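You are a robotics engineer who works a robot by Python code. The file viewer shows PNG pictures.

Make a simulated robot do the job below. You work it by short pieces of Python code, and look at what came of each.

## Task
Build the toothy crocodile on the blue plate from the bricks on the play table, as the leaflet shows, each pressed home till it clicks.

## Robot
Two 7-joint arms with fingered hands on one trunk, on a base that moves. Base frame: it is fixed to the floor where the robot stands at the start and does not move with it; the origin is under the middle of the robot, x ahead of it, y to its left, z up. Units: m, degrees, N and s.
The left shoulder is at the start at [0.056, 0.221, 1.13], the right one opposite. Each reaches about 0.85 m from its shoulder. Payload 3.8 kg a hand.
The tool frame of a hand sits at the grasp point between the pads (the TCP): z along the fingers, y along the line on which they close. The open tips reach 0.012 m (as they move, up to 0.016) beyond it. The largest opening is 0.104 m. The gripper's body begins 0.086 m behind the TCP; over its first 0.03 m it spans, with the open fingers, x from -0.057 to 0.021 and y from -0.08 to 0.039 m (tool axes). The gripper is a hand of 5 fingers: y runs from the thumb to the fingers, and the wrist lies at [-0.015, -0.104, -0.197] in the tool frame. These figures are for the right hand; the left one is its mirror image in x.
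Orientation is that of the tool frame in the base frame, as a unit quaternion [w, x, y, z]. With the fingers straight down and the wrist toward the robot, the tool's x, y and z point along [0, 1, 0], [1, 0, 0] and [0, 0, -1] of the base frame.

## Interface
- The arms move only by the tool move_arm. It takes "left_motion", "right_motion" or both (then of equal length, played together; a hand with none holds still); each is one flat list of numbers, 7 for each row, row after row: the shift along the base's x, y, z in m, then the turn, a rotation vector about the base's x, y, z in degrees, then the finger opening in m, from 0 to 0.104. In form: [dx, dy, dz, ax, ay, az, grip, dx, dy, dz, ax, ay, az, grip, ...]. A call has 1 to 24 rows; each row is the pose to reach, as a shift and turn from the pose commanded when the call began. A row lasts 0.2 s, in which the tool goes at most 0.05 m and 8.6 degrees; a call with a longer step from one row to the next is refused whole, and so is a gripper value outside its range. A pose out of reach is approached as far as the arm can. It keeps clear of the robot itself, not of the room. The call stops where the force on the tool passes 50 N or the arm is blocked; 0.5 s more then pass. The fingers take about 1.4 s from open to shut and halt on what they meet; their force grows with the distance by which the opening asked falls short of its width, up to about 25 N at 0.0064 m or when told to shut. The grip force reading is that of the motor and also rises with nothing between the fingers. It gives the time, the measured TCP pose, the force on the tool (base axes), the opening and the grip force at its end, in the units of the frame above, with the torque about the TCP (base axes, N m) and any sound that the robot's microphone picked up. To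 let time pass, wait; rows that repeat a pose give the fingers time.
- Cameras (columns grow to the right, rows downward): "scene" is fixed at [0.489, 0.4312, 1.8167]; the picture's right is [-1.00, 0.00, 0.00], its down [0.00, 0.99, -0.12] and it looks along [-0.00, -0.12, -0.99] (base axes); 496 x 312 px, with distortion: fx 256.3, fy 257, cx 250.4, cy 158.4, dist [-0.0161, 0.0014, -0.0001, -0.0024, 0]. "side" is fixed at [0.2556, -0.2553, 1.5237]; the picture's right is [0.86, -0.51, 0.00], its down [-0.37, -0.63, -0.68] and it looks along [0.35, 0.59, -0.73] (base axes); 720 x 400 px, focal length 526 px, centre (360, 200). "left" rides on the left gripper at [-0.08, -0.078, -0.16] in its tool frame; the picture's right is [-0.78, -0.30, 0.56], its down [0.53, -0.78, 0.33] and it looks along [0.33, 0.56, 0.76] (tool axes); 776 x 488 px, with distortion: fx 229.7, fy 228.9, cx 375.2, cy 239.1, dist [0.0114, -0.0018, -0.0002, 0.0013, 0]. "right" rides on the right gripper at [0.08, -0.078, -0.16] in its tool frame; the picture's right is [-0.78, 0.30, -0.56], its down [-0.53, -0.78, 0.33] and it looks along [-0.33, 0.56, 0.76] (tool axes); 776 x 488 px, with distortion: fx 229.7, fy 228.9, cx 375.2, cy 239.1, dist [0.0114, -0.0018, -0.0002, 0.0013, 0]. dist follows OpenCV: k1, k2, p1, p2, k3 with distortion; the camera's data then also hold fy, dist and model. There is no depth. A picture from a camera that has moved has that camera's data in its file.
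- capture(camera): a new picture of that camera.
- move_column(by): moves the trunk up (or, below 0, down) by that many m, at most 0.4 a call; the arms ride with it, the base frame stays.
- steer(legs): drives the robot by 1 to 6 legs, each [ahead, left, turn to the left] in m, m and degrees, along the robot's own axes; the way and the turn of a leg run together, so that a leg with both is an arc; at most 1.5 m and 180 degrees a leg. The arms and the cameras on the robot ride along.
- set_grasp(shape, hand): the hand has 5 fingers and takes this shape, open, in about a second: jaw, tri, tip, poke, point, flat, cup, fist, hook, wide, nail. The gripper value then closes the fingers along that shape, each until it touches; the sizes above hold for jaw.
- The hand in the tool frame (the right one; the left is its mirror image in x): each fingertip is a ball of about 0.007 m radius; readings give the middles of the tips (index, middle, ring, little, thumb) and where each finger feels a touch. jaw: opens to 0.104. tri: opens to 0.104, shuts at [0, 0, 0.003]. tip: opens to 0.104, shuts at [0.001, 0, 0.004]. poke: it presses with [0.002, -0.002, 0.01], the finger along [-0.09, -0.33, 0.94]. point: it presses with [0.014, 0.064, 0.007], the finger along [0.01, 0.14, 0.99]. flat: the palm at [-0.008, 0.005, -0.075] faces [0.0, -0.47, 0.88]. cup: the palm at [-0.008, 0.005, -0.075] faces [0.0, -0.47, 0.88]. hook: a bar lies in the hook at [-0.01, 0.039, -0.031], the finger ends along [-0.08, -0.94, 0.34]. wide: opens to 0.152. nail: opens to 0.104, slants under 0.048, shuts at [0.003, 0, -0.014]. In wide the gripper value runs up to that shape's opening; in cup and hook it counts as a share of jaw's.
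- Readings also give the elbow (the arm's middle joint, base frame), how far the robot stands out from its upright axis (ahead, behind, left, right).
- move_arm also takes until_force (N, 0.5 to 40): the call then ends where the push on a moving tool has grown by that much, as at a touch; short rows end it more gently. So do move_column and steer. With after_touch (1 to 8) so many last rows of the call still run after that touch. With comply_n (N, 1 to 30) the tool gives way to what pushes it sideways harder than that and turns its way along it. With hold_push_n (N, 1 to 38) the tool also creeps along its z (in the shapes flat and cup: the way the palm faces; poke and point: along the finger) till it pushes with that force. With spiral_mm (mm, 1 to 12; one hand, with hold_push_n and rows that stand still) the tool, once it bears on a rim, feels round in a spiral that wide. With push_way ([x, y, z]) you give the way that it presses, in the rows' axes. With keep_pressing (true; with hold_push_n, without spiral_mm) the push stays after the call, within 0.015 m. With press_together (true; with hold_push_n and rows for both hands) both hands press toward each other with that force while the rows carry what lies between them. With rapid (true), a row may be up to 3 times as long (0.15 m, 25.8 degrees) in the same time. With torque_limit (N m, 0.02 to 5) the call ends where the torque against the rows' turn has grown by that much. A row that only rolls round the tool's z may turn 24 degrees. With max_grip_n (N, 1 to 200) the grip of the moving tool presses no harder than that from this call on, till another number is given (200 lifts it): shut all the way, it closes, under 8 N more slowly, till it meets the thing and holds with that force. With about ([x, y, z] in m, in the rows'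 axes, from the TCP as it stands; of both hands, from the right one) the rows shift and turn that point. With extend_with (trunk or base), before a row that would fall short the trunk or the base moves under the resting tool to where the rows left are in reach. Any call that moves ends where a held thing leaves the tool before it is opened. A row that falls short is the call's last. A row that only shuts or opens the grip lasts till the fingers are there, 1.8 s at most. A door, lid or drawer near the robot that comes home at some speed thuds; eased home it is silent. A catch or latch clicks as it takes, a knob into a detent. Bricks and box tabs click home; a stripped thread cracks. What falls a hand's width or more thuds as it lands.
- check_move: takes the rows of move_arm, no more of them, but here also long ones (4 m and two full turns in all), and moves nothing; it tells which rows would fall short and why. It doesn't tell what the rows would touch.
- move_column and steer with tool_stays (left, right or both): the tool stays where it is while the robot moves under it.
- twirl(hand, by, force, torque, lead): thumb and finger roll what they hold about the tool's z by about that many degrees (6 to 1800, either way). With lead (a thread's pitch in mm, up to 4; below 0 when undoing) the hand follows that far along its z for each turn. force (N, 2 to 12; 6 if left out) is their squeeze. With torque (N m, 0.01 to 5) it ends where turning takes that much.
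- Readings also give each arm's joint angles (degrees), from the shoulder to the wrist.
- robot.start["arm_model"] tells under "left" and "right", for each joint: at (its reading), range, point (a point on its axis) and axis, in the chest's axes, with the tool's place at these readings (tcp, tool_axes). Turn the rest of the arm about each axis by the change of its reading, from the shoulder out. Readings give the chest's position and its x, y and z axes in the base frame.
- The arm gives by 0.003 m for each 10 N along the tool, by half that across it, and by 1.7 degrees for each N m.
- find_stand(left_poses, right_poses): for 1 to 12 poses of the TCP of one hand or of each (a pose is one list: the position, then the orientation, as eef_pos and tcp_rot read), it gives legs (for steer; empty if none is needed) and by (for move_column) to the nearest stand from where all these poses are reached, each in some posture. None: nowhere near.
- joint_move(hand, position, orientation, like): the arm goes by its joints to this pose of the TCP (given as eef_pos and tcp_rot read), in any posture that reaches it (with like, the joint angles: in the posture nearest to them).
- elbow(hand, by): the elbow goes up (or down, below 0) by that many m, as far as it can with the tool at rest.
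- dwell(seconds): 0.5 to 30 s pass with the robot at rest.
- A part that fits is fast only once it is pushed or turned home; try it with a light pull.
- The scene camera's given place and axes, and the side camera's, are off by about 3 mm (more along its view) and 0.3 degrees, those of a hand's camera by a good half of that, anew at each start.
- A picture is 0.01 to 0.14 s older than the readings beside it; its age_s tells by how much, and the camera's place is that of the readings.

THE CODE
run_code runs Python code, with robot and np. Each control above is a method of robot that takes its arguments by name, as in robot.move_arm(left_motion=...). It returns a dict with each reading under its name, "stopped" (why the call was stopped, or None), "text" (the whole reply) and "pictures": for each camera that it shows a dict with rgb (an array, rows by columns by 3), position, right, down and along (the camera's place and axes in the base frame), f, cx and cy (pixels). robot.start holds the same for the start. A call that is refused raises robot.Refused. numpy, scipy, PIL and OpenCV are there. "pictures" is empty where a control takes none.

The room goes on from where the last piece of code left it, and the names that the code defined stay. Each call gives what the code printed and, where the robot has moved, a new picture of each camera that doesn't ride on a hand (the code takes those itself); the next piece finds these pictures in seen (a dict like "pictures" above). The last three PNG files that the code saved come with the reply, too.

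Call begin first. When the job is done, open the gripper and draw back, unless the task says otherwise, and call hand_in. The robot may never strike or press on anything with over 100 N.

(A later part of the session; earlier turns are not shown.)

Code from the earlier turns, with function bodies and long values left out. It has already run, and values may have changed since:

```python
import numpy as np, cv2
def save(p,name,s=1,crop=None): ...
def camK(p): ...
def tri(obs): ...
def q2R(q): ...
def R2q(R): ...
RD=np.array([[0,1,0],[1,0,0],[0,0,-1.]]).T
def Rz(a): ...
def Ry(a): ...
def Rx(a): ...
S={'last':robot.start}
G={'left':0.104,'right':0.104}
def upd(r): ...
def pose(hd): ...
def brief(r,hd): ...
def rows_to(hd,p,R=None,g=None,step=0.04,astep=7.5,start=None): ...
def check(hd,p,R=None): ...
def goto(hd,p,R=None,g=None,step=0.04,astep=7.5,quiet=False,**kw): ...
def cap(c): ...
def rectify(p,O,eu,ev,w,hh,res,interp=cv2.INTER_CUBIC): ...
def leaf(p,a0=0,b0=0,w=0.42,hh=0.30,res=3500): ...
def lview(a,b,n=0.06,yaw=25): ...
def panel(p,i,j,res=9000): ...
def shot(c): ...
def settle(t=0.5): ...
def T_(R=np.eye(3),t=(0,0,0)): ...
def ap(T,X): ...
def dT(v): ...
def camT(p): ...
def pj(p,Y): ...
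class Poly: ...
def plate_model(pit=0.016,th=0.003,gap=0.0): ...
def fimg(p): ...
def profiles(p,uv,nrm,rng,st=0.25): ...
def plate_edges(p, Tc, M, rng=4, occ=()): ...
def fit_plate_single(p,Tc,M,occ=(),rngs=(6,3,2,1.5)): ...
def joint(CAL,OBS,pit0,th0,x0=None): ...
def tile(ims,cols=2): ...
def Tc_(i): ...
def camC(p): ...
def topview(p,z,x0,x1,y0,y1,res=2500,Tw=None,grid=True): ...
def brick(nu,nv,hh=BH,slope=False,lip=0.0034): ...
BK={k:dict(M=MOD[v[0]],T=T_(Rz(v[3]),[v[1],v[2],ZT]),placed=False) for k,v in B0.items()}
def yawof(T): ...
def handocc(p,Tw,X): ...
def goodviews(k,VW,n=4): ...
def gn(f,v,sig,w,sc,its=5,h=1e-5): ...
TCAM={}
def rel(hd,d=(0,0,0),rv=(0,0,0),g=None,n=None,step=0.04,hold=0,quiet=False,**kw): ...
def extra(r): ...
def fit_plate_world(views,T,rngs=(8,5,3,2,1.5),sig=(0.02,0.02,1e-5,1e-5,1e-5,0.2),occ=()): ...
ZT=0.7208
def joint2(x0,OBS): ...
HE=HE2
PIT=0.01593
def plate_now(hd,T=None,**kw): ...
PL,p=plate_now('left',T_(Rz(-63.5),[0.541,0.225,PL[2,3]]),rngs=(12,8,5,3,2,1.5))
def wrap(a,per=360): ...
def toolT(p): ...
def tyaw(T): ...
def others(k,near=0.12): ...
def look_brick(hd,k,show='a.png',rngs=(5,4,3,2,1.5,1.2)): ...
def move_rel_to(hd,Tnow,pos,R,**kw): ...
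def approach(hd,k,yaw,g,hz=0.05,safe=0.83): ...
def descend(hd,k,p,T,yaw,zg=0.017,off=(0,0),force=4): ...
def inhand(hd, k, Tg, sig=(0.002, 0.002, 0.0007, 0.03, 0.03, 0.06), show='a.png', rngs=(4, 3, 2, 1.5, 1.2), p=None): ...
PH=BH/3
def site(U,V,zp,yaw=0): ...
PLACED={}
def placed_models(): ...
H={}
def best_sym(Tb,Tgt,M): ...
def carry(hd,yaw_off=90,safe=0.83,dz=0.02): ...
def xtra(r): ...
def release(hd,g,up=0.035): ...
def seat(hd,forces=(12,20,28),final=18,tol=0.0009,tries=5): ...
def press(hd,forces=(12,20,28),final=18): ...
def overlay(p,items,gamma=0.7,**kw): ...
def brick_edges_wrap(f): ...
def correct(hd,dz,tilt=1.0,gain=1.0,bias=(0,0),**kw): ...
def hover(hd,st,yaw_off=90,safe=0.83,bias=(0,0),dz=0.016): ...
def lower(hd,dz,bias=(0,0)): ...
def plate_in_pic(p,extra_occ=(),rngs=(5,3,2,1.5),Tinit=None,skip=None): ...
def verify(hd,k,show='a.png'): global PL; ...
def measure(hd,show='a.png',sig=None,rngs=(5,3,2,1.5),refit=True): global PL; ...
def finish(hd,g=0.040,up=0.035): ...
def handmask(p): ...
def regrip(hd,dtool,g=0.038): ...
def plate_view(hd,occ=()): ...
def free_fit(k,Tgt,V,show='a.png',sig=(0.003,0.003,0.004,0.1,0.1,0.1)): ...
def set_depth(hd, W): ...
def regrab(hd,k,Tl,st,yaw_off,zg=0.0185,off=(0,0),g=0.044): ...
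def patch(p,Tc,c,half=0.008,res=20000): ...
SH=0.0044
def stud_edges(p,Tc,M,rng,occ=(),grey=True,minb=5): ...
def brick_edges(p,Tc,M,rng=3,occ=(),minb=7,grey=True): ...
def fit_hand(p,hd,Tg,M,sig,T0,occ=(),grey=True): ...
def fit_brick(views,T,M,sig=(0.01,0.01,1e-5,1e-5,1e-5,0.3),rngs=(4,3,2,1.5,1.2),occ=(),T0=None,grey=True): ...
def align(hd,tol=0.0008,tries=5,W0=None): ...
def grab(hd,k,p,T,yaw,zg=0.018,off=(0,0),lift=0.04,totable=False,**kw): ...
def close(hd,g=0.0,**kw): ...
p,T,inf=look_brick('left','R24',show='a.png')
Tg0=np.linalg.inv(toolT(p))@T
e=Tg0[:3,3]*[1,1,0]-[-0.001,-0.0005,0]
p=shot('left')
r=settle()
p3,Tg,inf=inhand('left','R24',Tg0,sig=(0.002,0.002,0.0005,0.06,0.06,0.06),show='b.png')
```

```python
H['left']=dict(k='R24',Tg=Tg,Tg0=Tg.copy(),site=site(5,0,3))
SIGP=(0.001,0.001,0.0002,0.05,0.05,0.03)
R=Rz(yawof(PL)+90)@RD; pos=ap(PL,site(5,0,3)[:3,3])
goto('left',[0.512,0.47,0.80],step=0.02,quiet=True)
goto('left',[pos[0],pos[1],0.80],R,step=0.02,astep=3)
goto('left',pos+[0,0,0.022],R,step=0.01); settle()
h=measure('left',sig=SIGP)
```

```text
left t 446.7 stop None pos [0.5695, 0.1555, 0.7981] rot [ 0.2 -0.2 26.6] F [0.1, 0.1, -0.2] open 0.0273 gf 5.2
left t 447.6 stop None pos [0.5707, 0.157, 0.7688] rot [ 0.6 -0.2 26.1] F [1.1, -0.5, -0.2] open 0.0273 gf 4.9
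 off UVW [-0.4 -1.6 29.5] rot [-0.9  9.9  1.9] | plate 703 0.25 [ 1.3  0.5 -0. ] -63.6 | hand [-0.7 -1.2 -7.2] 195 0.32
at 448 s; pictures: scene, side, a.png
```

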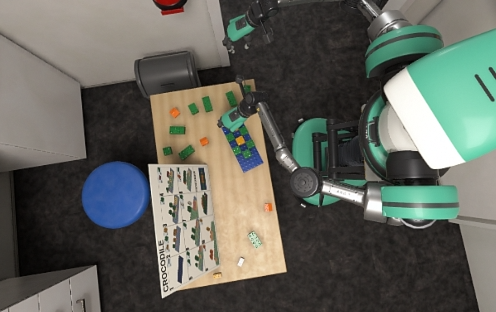

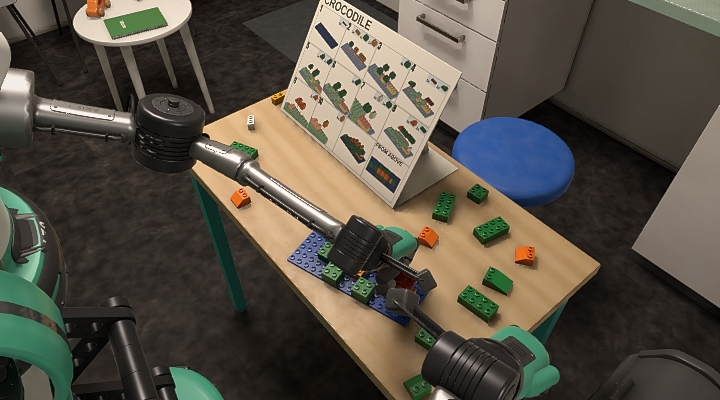

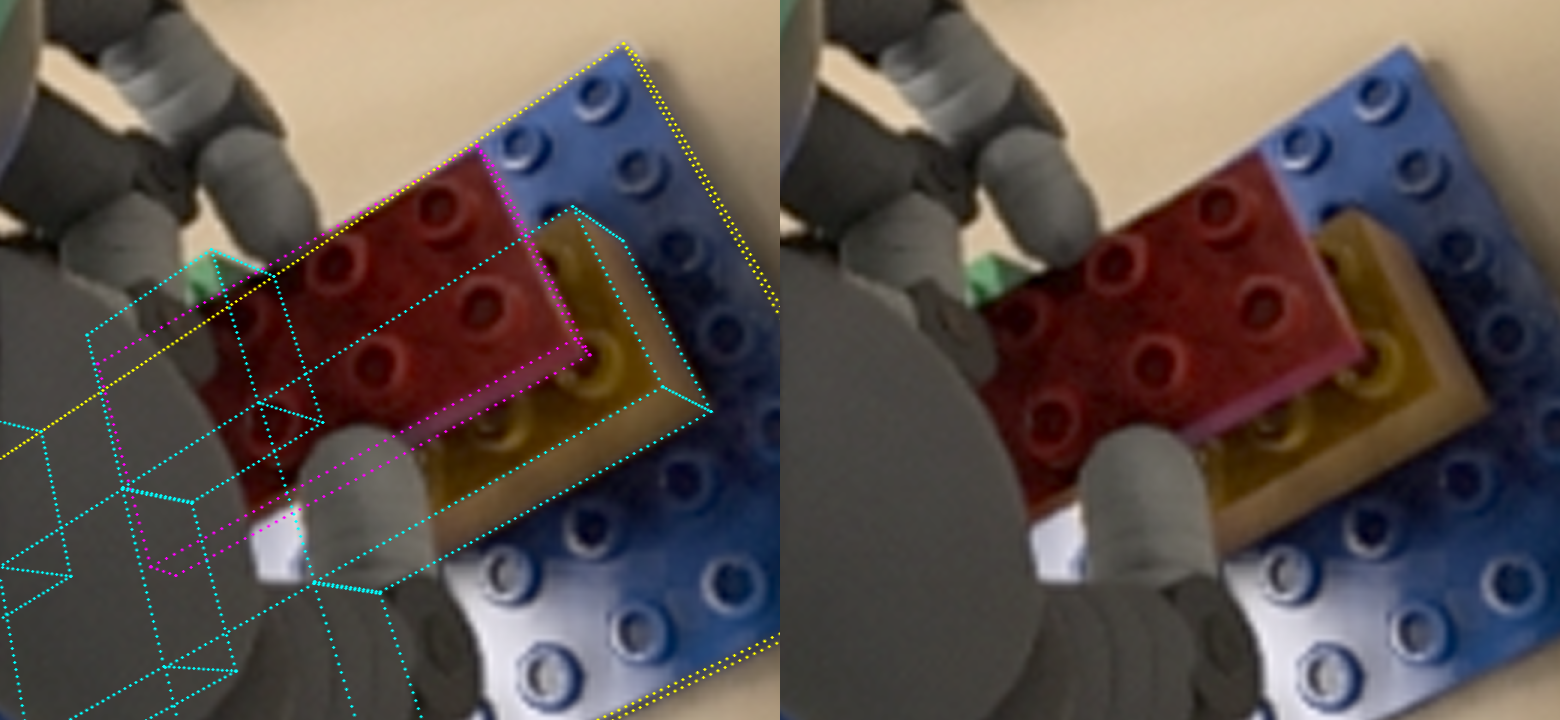

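```python
H['left']['Tg0']=H['left']['Tg'].copy()
correct('left',0.013,tilt=0.0,step=0.008); settle()
H['left']['Tg0']=H['left']['Tg'].copy()
h=measure('left',sig=(0.001,0.001,0.0002,0.1,0.1,0.03),show='b.png')
correct('left',0.009,tilt=0.0,quiet=True)
r=rel('left',(0,0,-0.009),n=9,until_force=2); settle()
H['left']['Tg']=Tg0.copy(); H['left']['Tg'][:3,3]=[-0.0007,-0.001,-0.0072]; H['left']['Tg0']=H['left']['Tg'].copy()
h=measure('left',sig=SIGP)
```

```text
left t 449.2 stop None pos [0.5726, 0.1573, 0.7512] rot [ 0.1  0.1 24.5] F [0.8, 0.1, 0.4] open 0.0273 gf 5.4
 off UVW [ 1.2  0.8 12.4] rot [-1.3  9.9 -0.1] | plate 709 0.27 [-1.   0.7 -0.3] -63.6 | hand [-1.  -1.1 -7.2] 201 0.49
left t 452.3 stop stopped in row 8 (left hand): the force on the tool changed by as much as was asked; the commanded pose now lies on the row's line, as far along as the tool got pos [0.5724, 0.1571, 0.7438] rot [-0.1  0.1 24.5] F [0.4, 0.0, 1.2] open 0.0273 gf 4.9
 off UVW [ 0.4 -0.9  4.7] rot [-0.6  0.3 -0.4] | plate 631 0.24 [ 0.9 -1.4 -0.1] -63.5 | hand [-1.4 -1.2 -7.2] 206 0.51
at 453 s; pictures: scene, side, b.png, a.png
```

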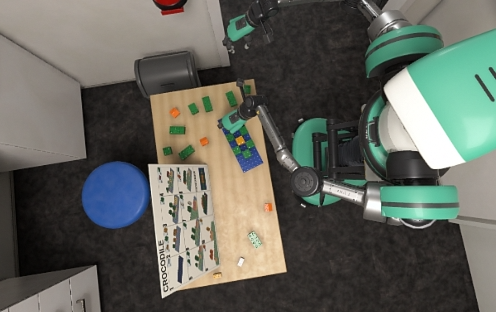

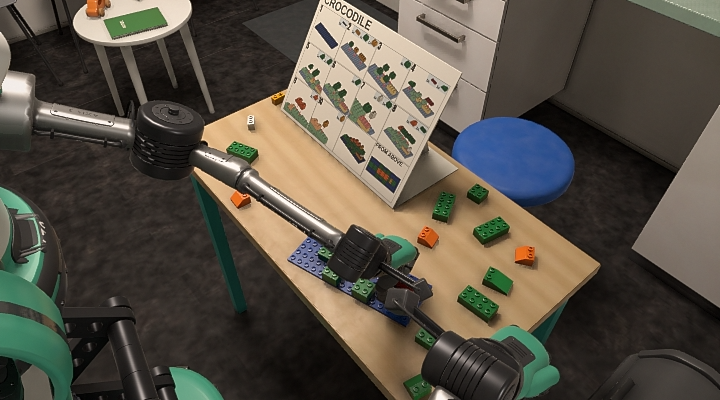

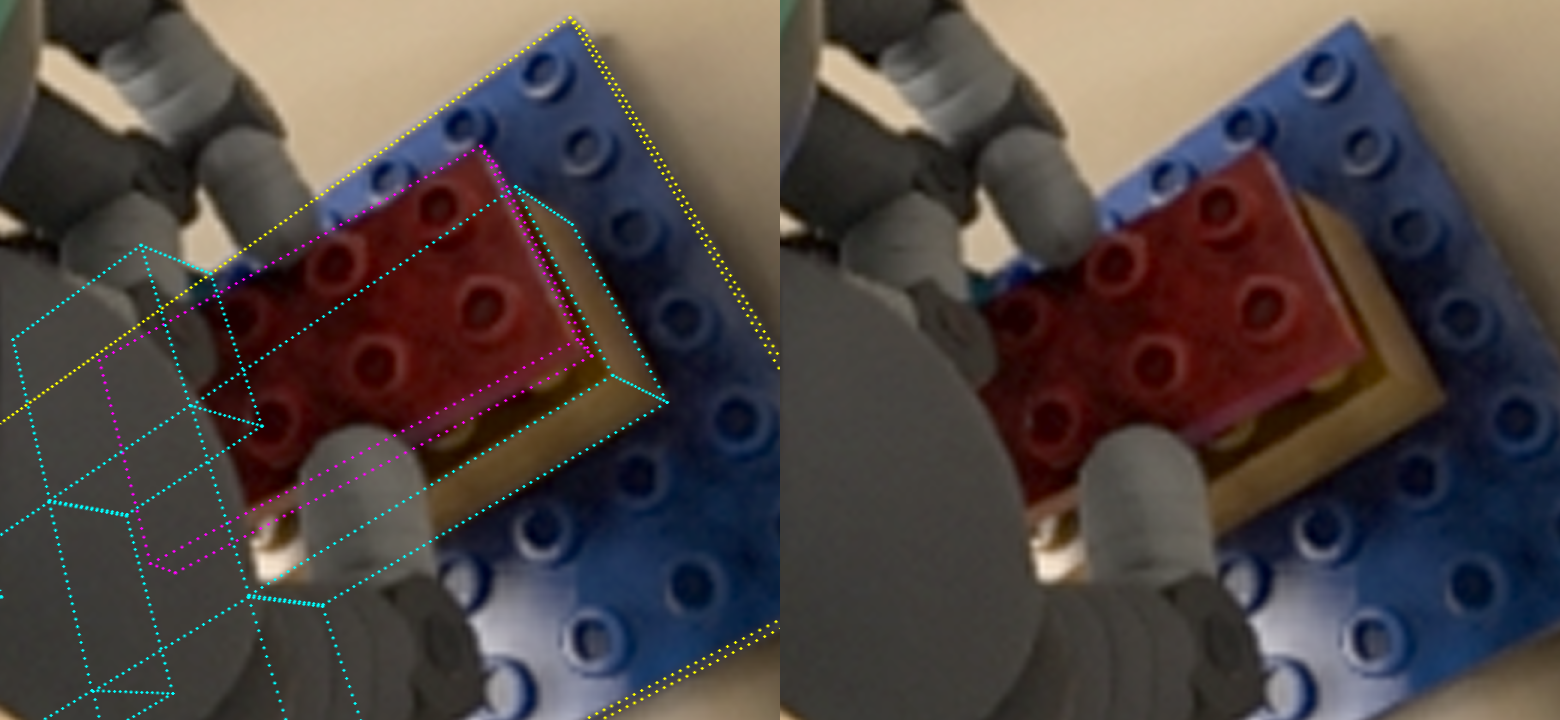

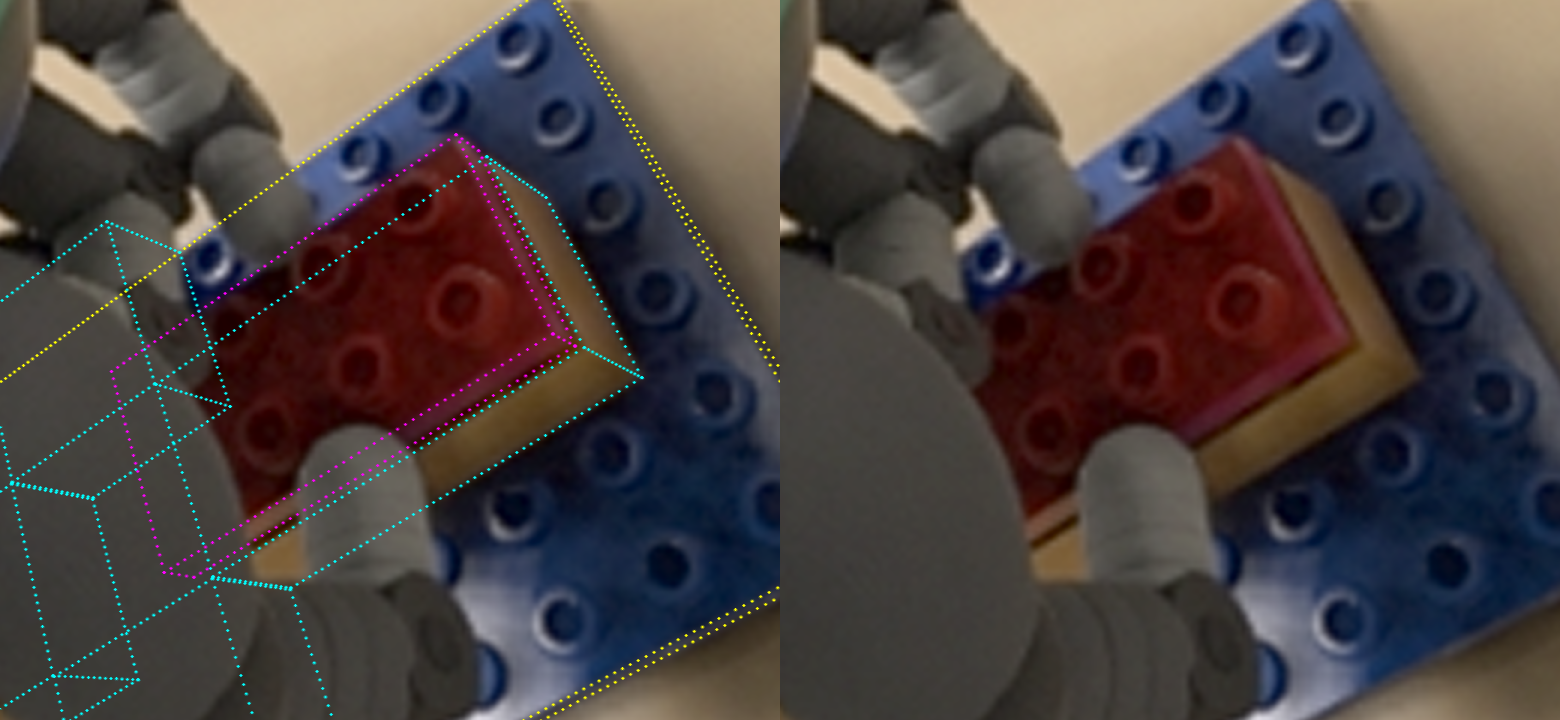

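```python
H['left']['Tg0']=H['left']['Tg'].copy()
rel('left',(0,0,0),n=4,hold_push_n=3); h=measure('left',sig=SIGP,show='b.png')
if h['d'][2]>0.0036:
    correct('left',h['d'][2],tilt=0,gain=0.7,quiet=True); rel('left',(0,0,0),n=4,hold_push_n=3); h=measure('left',sig=SIGP)
print(xtra(S['last']))
```

```text
left t 453.8 stop None pos [0.5726, 0.1569, 0.7434] rot [ 0.   0.  24.5] F [0.2, -0.2, 1.7] open 0.0274 gf 4.9
 off UVW [ 0.3 -0.8  4.2] rot [-0.9 -0.  -0.4] | plate 643 0.22 [ 0.2 -0.1 -0. ] -63.5 | hand [-1.2 -1.1 -7.1] 208 0.47
left t 455.4 stop None pos [0.5722, 0.1581, 0.7427] rot [-0.1  0.1 24.5] F [-0.3, -0.5, 2.3] open 0.0271 gf 4.9
 off UVW [ 0.4 -0.9  4.3] rot [-0.9 -0.  -0.4] | plate 663 0.22 [1.2 1.4 0.2] -63.6 | hand [-1.3 -1.2 -7.1] 206 0.43
{'left_mean force': [-0.24, -1.09, 2.97], 'left_touch': [[-0.0008, 0.0155, -0.0108], None, None, None, [0.0005, -0.0157, -0.0087]]}
at 455 s; pictures: scene, side, b.png, a.png
```

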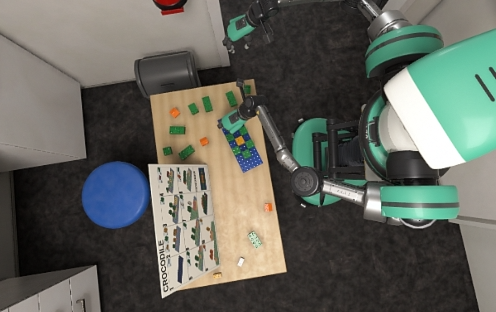

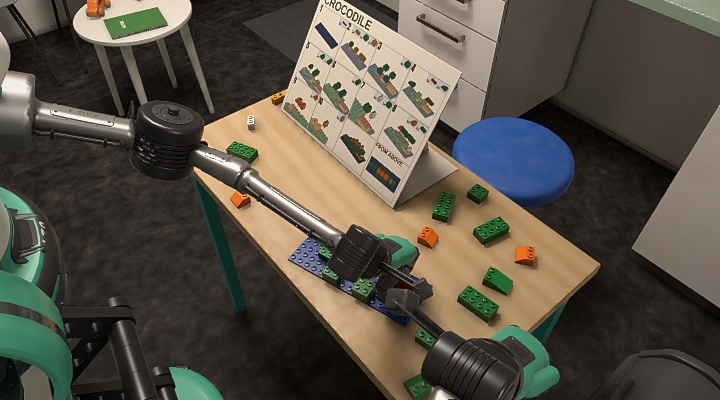

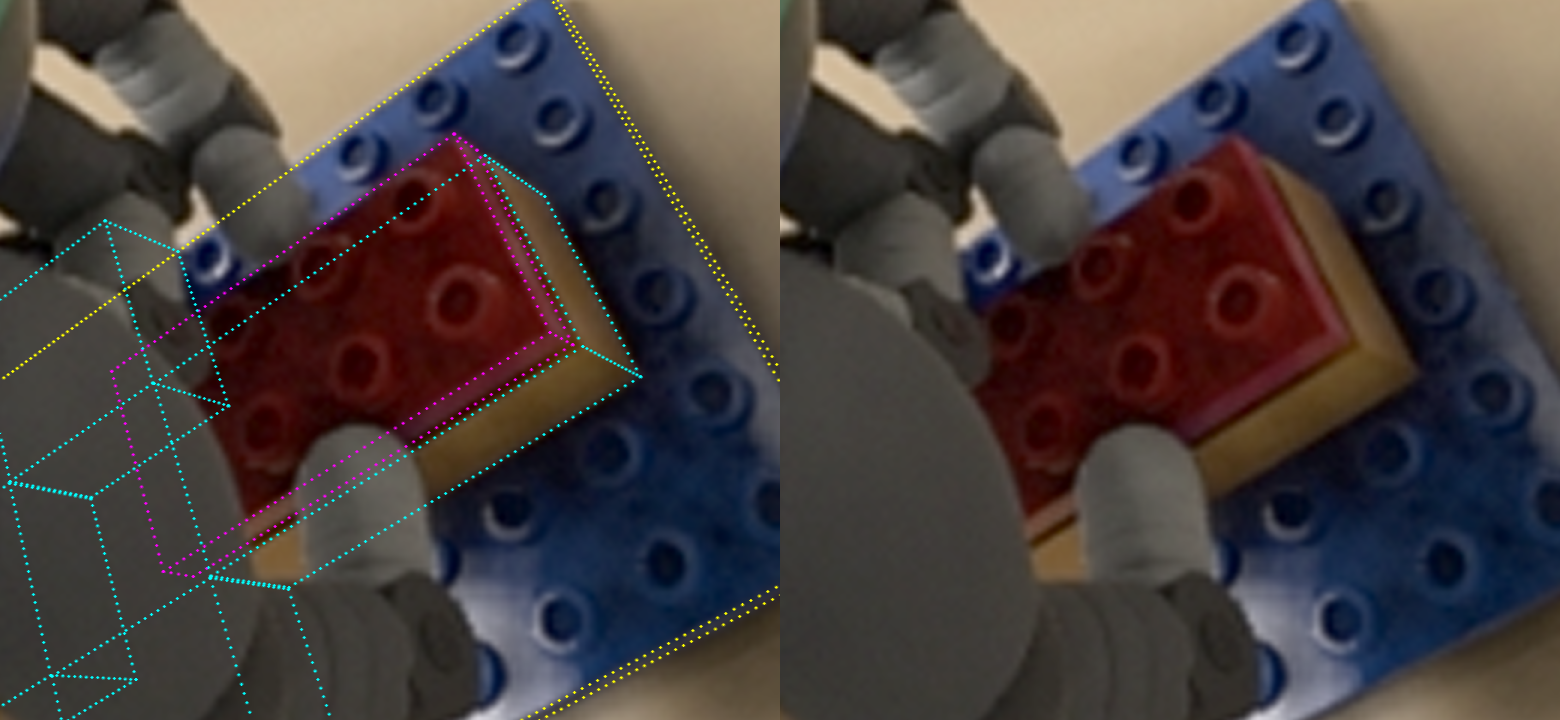

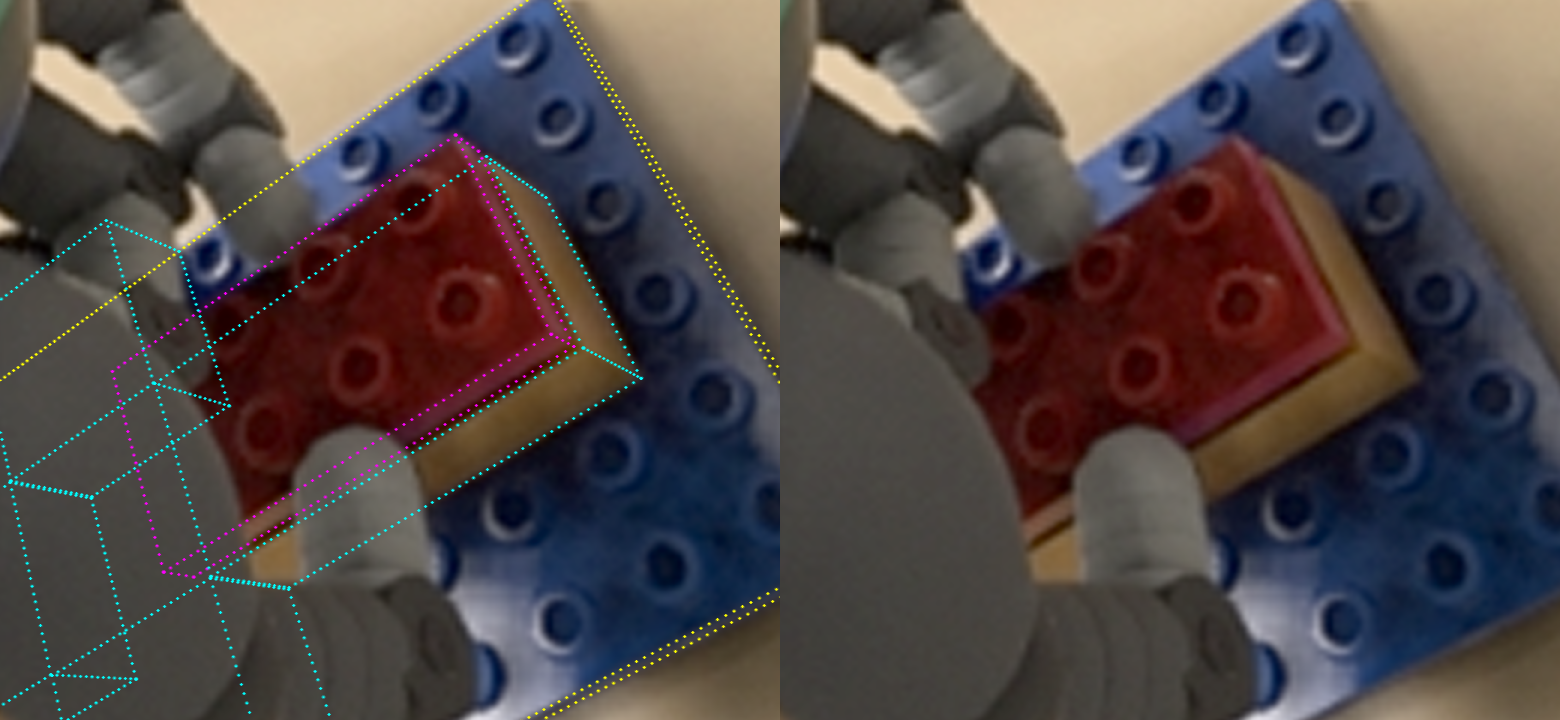

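```python
rel('left',(0,0,0),n=3,hold_push_n=1,quiet=True)
rel('left',g=0.042,n=1,hold=1,max_grip_n=200)
rel('left',(0,0,0.04),step=0.008); settle()
Tgt=H['left']['Tgt'].copy(); M=BK['R24']['M']
V=[plate_view('left',[(M,Tgt)])]
rel('left',(0,0,0.03),quiet=True)
r=upd(robot.set_grasp(shape='tri',hand='left')); G['left']=0.104
goto('left',[0.55,0.20,0.80],Rz(-20)@Ry(-25)@RD,g=0.006); settle(); V.append(plate_view('left',[(M,Tgt)]))
T=free_fit('R24',Tgt,V)
```

```text
left t 457.8 stop None pos [0.5733, 0.1596, 0.7415] rot [ 0.1  0.1 24.5] F [0.1, 0.1, 0.5] open 0.042 gf 0.2
left t 459.3 stop None pos [0.5727, 0.1607, 0.7816] rot [-0.1  0.1 24.5] F [-0.6, -1.2, 0.2] open 0.042 gf 0.1
left plate [0.7 0.4 0.1] -63.82 766 0.24
left t 463.4 stop None pos [0.5506, 0.1996, 0.8008] rot [ -4.2 -24.7 -19.3] F [-0.2, -0.7, 0.6] open 0.0121 gf 12.4
left plate [-1.1 -0.3  0. ] -63.78 1472 0.28
R24 off UVW [-0.08  0.51  1.65] rot [13.6 -2.8 -1.8] 394 0.57 [0.14 0.18 0.23]
at 464 s; pictures: scene, side, a.png
```

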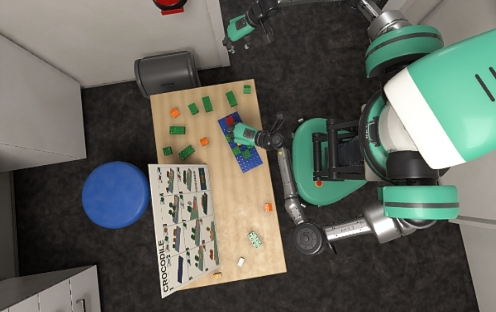

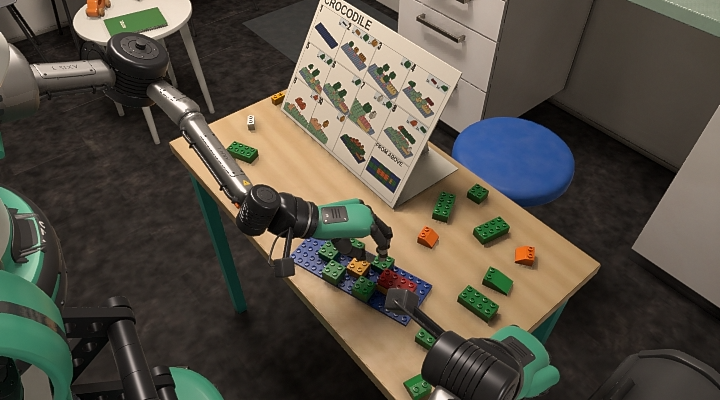

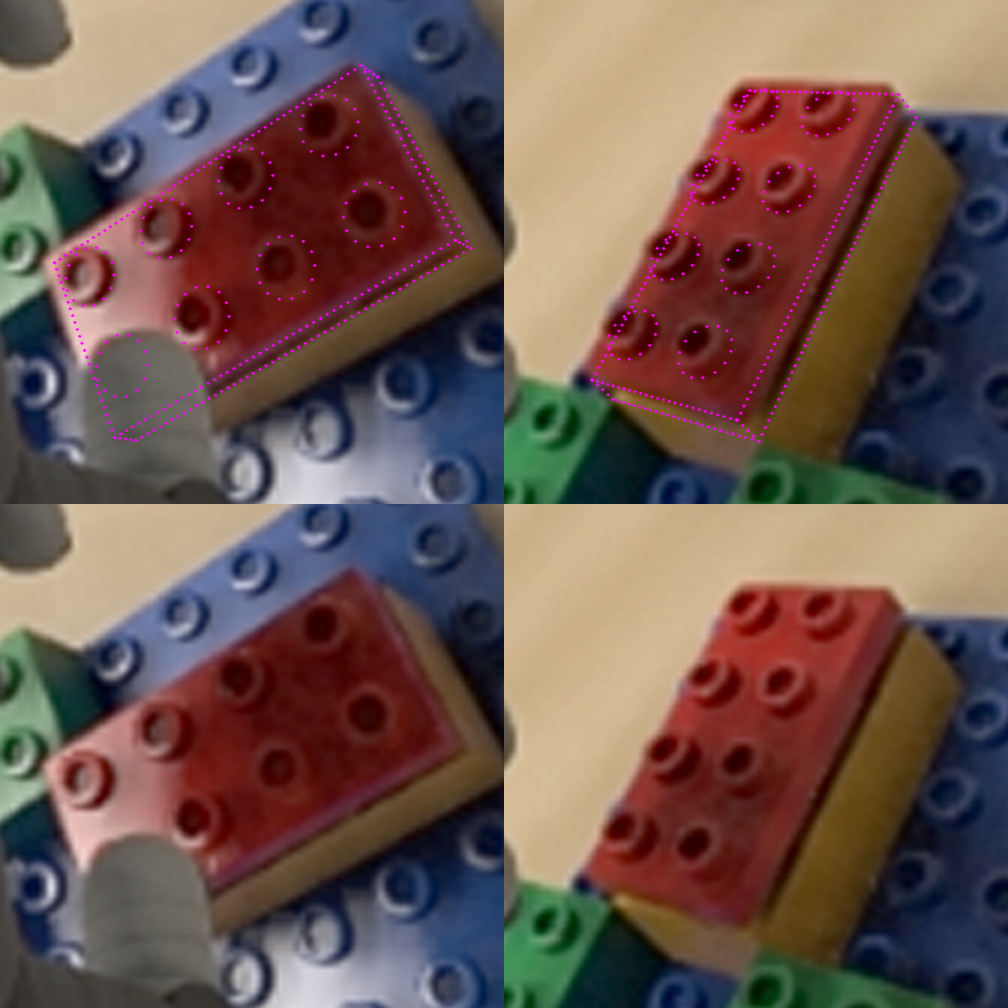

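```python
T=free_fit('R24',Tgt@T_(t=[0,0,0.003]),V,sig=(0.002,0.002,0.002,0.01,0.01,0.03),show='b.png')
def top_press(hd,pt,yaw_off=90,forces=(14,24,32),g=0.006,extra_occ=()):
    # pt: point in the plate frame at stud-top height
    R=Rz(yawof(PL)+yaw_off)@RD; pos=ap(PL,pt)
    p0,_=pose(hd)
    goto(hd,[pos[0],pos[1],max(p0[2],pos[2]+0.04)],R,g=g,quiet=True); goto(hd,pos+[0,0,0.022],R,quiet=True); settle()
    for i in range(3):
        p,Tcam=plate_view(hd,extra_occ); Tt=Tcam@np.linalg.inv(TCAM[hd]@HE[hd]); e=np.array(pt)-Tt[:3,3]; e[2]=0
        print('   press point error',(e*1000).round(1))
        if np.abs(e).max()<0.0013 or i==2: break
        rel(hd,PL[:3,:3]@e*0.8,hold=1,quiet=True)
    r=rel(hd,(0,0,-0.016),n=12,until_force=2.5); print(r.get(hd+'_touch'))
    got=False
    for F in forces:
        r=rel(hd,(0,0,0),n=8,hold_push_n=F); print('   heard:',r.get('heard'),'moment',r[hd+'_moment'],r.get(hd+'_touch'))
        if r.get('heard'): got=True; break
    rel(hd,(0,0,0),n=5,hold_push_n=1.5,quiet=True); rel(hd,(0,0,0.03),step=0.008,quiet=True)
    return got
if np.linalg.norm((T-Tgt)[:2,3])<0.001:
    ok=top_press('left',[5*PIT,0,3*PH+0.003+PH+SH],extra_occ=[(M,T)]); print(ok)
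    settle(); V=[plate_view('left',[(M,Tgt)])]; T=free_fit('R24',Tgt,V,sig=(0.0001,0.0001,0.002,0.01,0.01,0.03))
```

```text
R24 off UVW [ 0.02 -0.15  0.48] rot [-0.1  0.2 -0. ] 561 0.28 [0.09 0.13 0.15]
left plate [-0.7  0.2  0.5] -63.89 1046 0.27
   press point error [ 0.3 -1.6  0. ]
left plate [-0.7  0.2  0.6] -63.89 1052 0.27
   press point error [ 0.3 -1.6  0. ]
left plate [-1.2  1.1  0.4] -63.88 1023 0.25
   press point error [-0.9  0.6  0. ]
left t 470.8 stop stopped in row 11 (left hand): the force on the tool changed by as much as was asked; the commanded pose now lies on the row's line, as far along as the tool got pos [0.5721, 0.1549, 0.7706] rot [ 0.3  0.  26.4] F [0.2, -0.3, 0.7] open 0.0066 gf 0.1
[[-0.0052, 0.0117, 0.0121], None, None, None, None]
left t 472.9 stop None pos [0.5746, 0.1564, 0.7691] rot [ 0.2 -0.4 26.2] F [0.8, 0.6, 13.1] open 0.006 gf 0.1
   heard: None moment [0.12, -0.06, -0.02] [[-0.0071, 0.0118, 0.0117], [0.0115, 0.0068, 0.0119], None, None, [-0.0023, -0.0106, 0.0087]]
left t 475.0 stop None pos [0.5748, 0.1562, 0.7676] rot [ 0.2 -0.7 26.1] F [0.0, 2.5, 21.9] open 0.0058 gf 0.1
   heard: None moment [0.21, 0.06, -0.02] [[-0.007, 0.0122, 0.0125], [0.0125, 0.0077, 0.012], None, None, [-0.0024, -0.0123, 0.0095]]
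left t 477.3 stop None pos [0.5745, 0.1563, 0.7657] rot [-0.3 -1.5 26.4] F [1.4, 2.4, 29.4] open 0.0064 gf 5.9
   heard: None moment [-0.1, -0.31, 0.07] [[-0.0075, 0.0098, 0.0101], None, None, None, [-0.0002, -0.0119, 0.0099]]
False
left plate [0.3 0.9 0.2] -63.87 1032 0.26
R24 off UVW [0.01 0.04 0.46] rot [-0.6  0.3 -0.1] 244 0.37 [0.09 0.09 0.35]
at 480 s; pictures: scene, side, b.png, a.png
```

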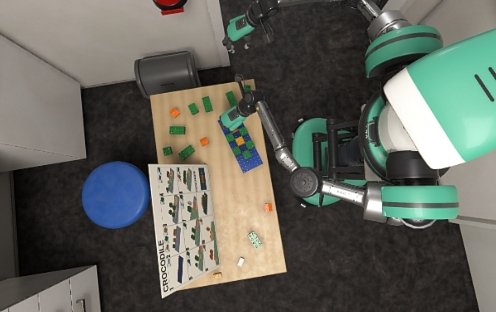

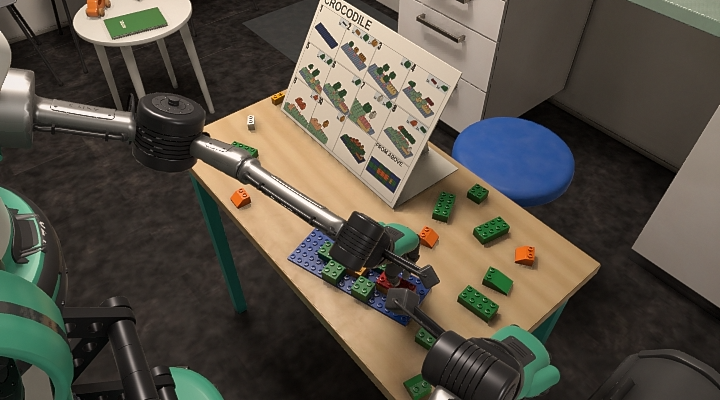

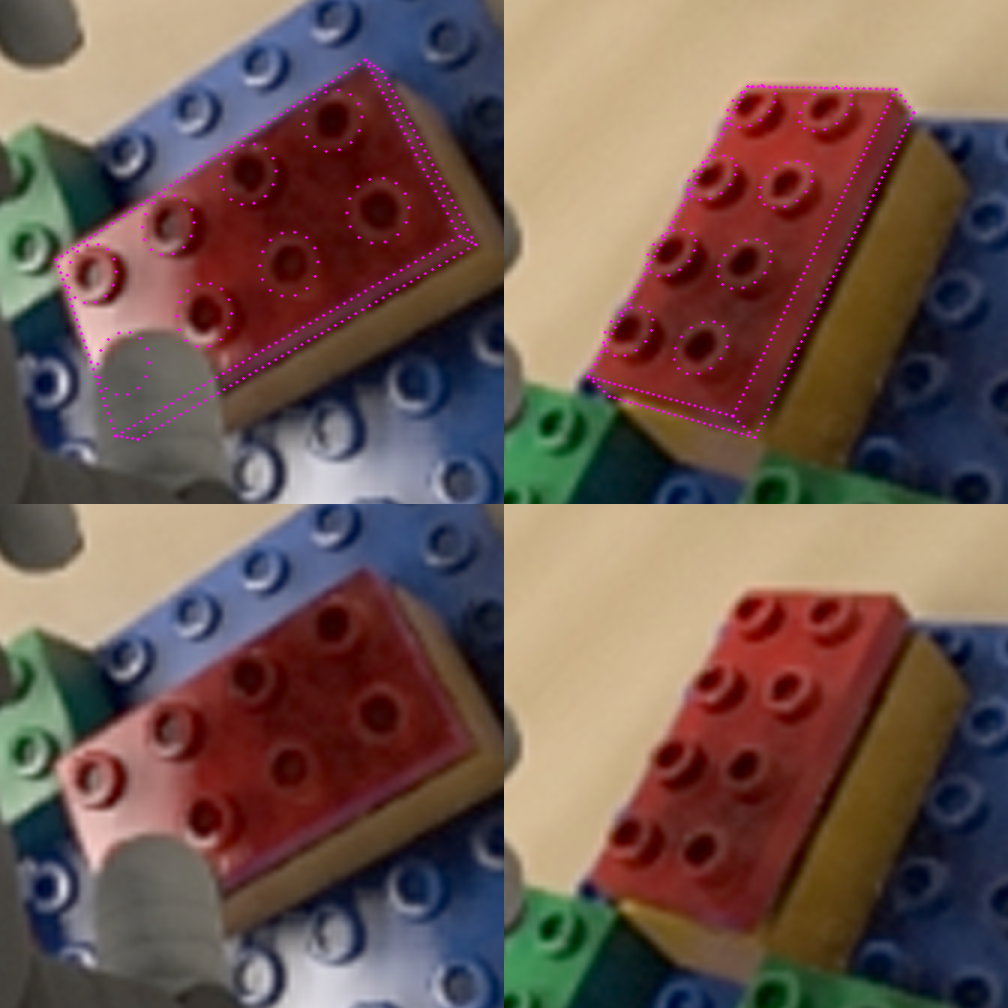

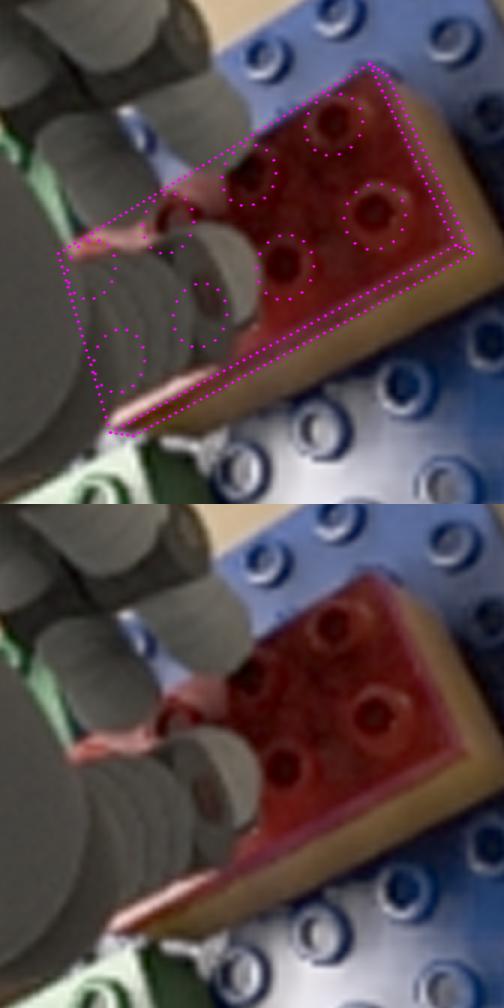

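```python
rel('left',(0,0,0.02),quiet=True)
r=upd(robot.set_grasp(shape='poke',hand='left')); G['left']=r['left_opening']; print(r['left_opening'],r['left_fingertips'])
def poke(hd,pt,yaw_off=90,forces=(14,24,32),extra_occ=(),R=None):
    R=Rz(yawof(PL)+yaw_off)@RD if R is None else R
    tip=np.array(S['last'][hd+'_fingertips'][0]); pos=ap(PL,pt)-R@tip
    p0,_=pose(hd)
    goto(hd,[pos[0],pos[1],max(p0[2],pos[2]+0.035)],R,quiet=True); goto(hd,pos+[0,0,0.017],R,quiet=True); settle()
    for i in range(4):
        p,Tcam=plate_view(hd,extra_occ); Tt=Tcam@np.linalg.inv(TCAM[hd]@HE[hd]); e=np.array(pt)-ap(Tt,p['tips'][0]); hz=-e[2]; e[2]=0
        print('   press point error',(e*1000).round(1),'height',round(hz*1000,1))
        if np.abs(e).max()<0.0012 or i==3: break
        rel(hd,PL[:3,:3]@e*0.8,hold=1,quiet=True)
    r=rel(hd,(0,0,-0.018),n=12,until_force=2.5); print(r.get(hd+'_touch'))
    got=False
    for F in forces:
        r=rel(hd,(0,0,0),n=8,hold_push_n=F,push_way=[0,0,-1]); print('   heard:',r.get('heard'),'moment',r[hd+'_moment'],r.get(hd+'_touch'),r[hd+'_fingertips'][0])
        if r.get('heard'): got=True; break
    rel(hd,(0,0,0),n=5,hold_push_n=1.5,push_way=[0,0,-1],quiet=True); rel(hd,(0,0,0.03),step=0.008,quiet=True)
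    return got
ok=poke('left',[5*PIT,0,4*PH+SH],extra_occ=[(M,Tgt)],forces=(16,26,34)); print(ok)
settle(); V=[plate_view('left',[(M,Tgt)])]; T=free_fit('R24',Tgt,V,sig=(0.0001,0.0001,0.002,0.01,0.01,0.03))
```

```text
0.0 [[-0.0012, 0.0053, 0.0043], [0.0092, -0.0027, -0.0455], [0.025, -0.0074, -0.0503], [0.0391, -0.0087, -0.0549], [-0.0113, 0.0004, -0.0381]]
left plate [0.  1.6 0. ] -63.94 741 0.24
   press point error [-3.5  4.4  0. ] height 17.7
left plate [-1.1  1.  -0.4] -63.91 784 0.24
   press point error [-1.3  1.8  0. ] height 18.4
left plate [-0.5  0.3 -0.1] -63.98 794 0.26
   press point error [-0.2 -0.2  0. ] height 18.1
left t 488.4 stop stopped in row 12 (left hand): the force on the tool changed by as much as was asked; the commanded pose now lies on the row's line, as far along as the tool got pos [0.5719, 0.1601, 0.7623] rot [-0.4 -0.2 26.4] F [-0.9, 0.0, 1.9] open 0.0 gf 0.1
[[-0.0052, 0.0033, 0.0099], None, None, None, None]
left t 490.6 stop None pos [0.5717, 0.1585, 0.7623] rot [-0.7 -0.5 26.3] F [-2.3, 1.4, 16.4] open 0.0 gf 0.1
   heard: None moment [-0.01, -0.07, 0.0] [[-0.0052, 0.0037, 0.0113], None, None, None, None] [-0.0016, -0.0011, 0.0027]
left t 492.4 stop None pos [0.5722, 0.1588, 0.7622] rot [-0.8 -0.7 26.4] F [-2.2, 3.7, 25.7] open 0.0 gf 0.1
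   heard: None moment [-0.01, -0.14, 0.0] [[-0.0033, 0.0024, 0.0102], None, None, None, None] [-0.0022, 0.0014, 0.0027]
left t 494.4 stop None pos [0.5773, 0.1626, 0.761] rot [-0.8 -0.8 26.7] F [5.4, 7.5, 32.2] open 0.0 gf 0.2
   heard: click moment [-0.15, -0.07, 0.08] [[-0.0065, -0.0032, 0.009], None, None, None, None] [-0.0029, -0.0045, 0.001]
True
left plate [-2.8 -2.2 -0.7] -64.20 829 0.24
R24 off UVW [ 0.04  0.04 -0.36] rot [-0.   0.3  0.1] 270 0.33 [0.09 0.09 0.33]
at 497 s; pictures: scene, side, a.png
```

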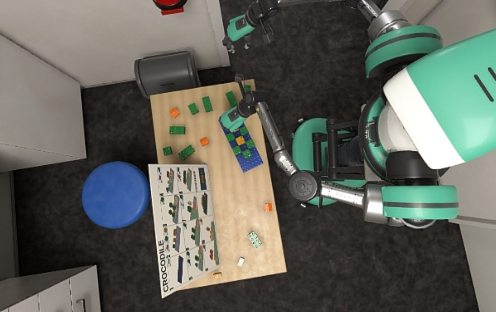

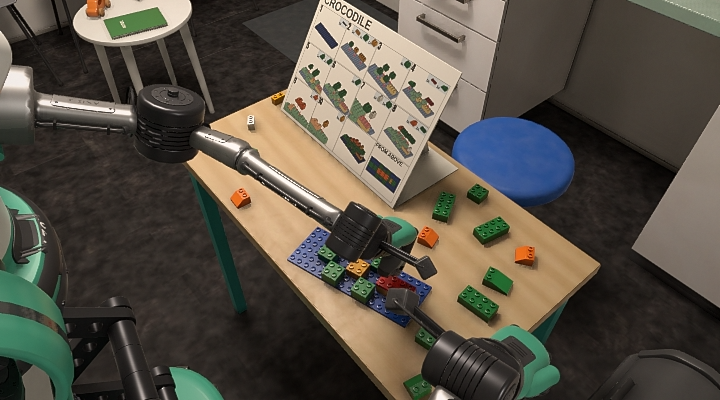

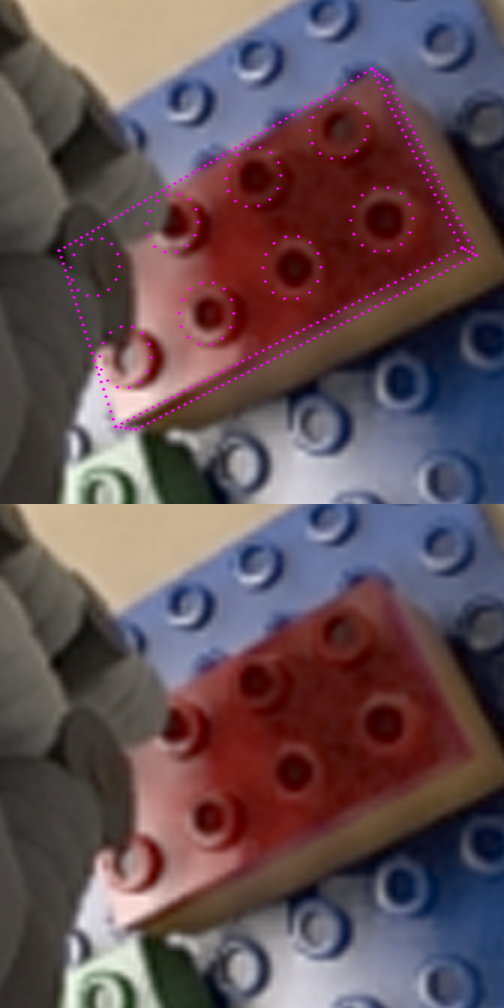

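```python
PLACED['R24']=Tgt.copy(); BK['R24']['placed']=True
pv=verify('left','R24',show=None)
goto('left',[0.50,0.35,0.86],Rz(10)@RD,quiet=True); goto('left',[0.44,0.56,0.92],Rz(0)@RD)
def P7(pos,yaw): return [float(v) for v in list(pos)+list(R2q(Rz(yaw)@RD))]
bp=lambda k,z=0.018:BK[k]['T'][:3,3]+[0,0,z]
places=[P7(ap(PL,[-6.5*PIT,0,0.018]),26),P7(ap(PL,[5*PIT,0,0.06]),26)]
for name,ps in dict(GS3=[P7(bp('GS3'),31)],far=[P7(bp('GS3'),31),P7(bp('G24c'),-1),P7(bp('O2'),44),P7(bp('G24b'),38)],all=[P7(bp('GS3'),31),P7(bp('G24c'),-1),P7(bp('O2'),44),P7(bp('G24b'),38),P7(bp('G22e'),15)]).items():
    r=robot.find_stand(right_poses=ps+places); print(name,r['text'])
```

```text
verify R24 height off -0.37 mm rot [-0.1  0.3  0.1] n 274 rms 0.33 | plate [0.5354 0.226 ] -64.21 832 0.24
left t 500.7 stop None pos [0.4419, 0.5623, 0.9232] rot [-0.2 -0.2 -0.2] F [-0.5, 0.3, -0.6] open 0.0 gf 0.0
GS3 legs: [[0.075, 0.0, 0.0]]
by: -0.1
far legs: [[0.075, 0.0, 0.0]]
by: -0.2
all legs: [[0.15, -0.15, 0.0], [0.0, 0.0, 15.0]]
by: -0.1
at 501 s; pictures: scene, side
```

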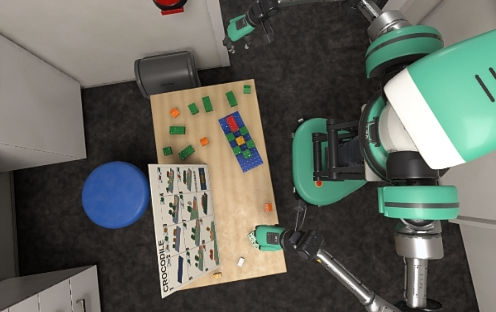

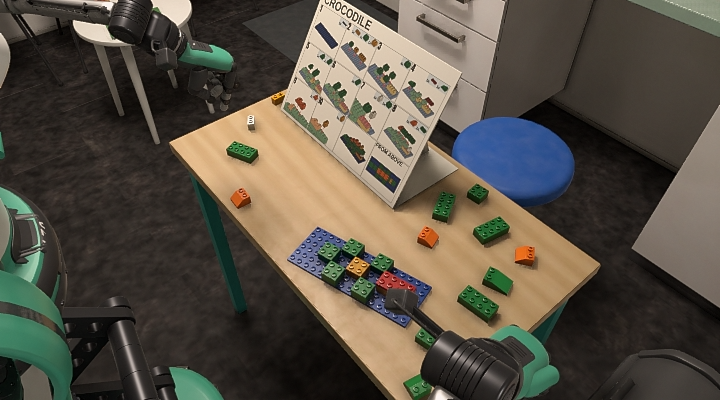

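```python
r=upd(robot.steer(legs=[[0.07,0,0]])); print(r['robot x, y, heading'],r['stopped'])
r=upd(robot.set_grasp(shape='tip',hand='right')); G['right']=0.104
r=rel('right',g=0.048,n=1,hold=2); print(r['right_fingertips'])
for pos,yaw in((bp('GS3'),31),(ap(PL,[-6.5*PIT,0,0.018]),26),([0.63,0.17,ZT+0.018],116),([0.63,0.17,ZT+0.018],-64),([0.63,0.17,ZT+0.018],121),([0.63,0.17,ZT+0.018],-59)):
    print(yaw,check('right',pos,Rz(yaw)@RD).split('\n')[0][:200])
p,T,inf=approach('right','GS3',31,0.048)
```

```text
[0.0686, 0.2607, -0.1] None
right t 505.0 stop None pos [0.6025, -0.1021, 0.8988] rot [ 0.2  0.2 10. ] F [0.2, -0.3, 0.6] open 0.0463 gf 0.0
[[0.0008, 0.0308, 0.0042], [-0.0077, -0.0044, -0.047], [-0.0244, -0.007, -0.0552], [-0.0361, -0.0076, -0.0619], [0.0002, -0.0321, 0.003]]
31 every row is in reach
26 every row is in reach
116 every row is in reach
-64 every row is in reach
121 every row is in reach
-59 every row is in reach
right t 507.8 stop None pos [0.742, 0.0824, 0.7713] rot [-0.2 -0.3 31. ] F [0.3, -0.1, 0.1] open 0.0472 gf 0.0
GS3 seen [0.7412 0.0823] 118.9 shift mm [-1.9  0.3] n 227 rms 0.40 score 93
at 508 s; pictures: scene, side, a.png
```

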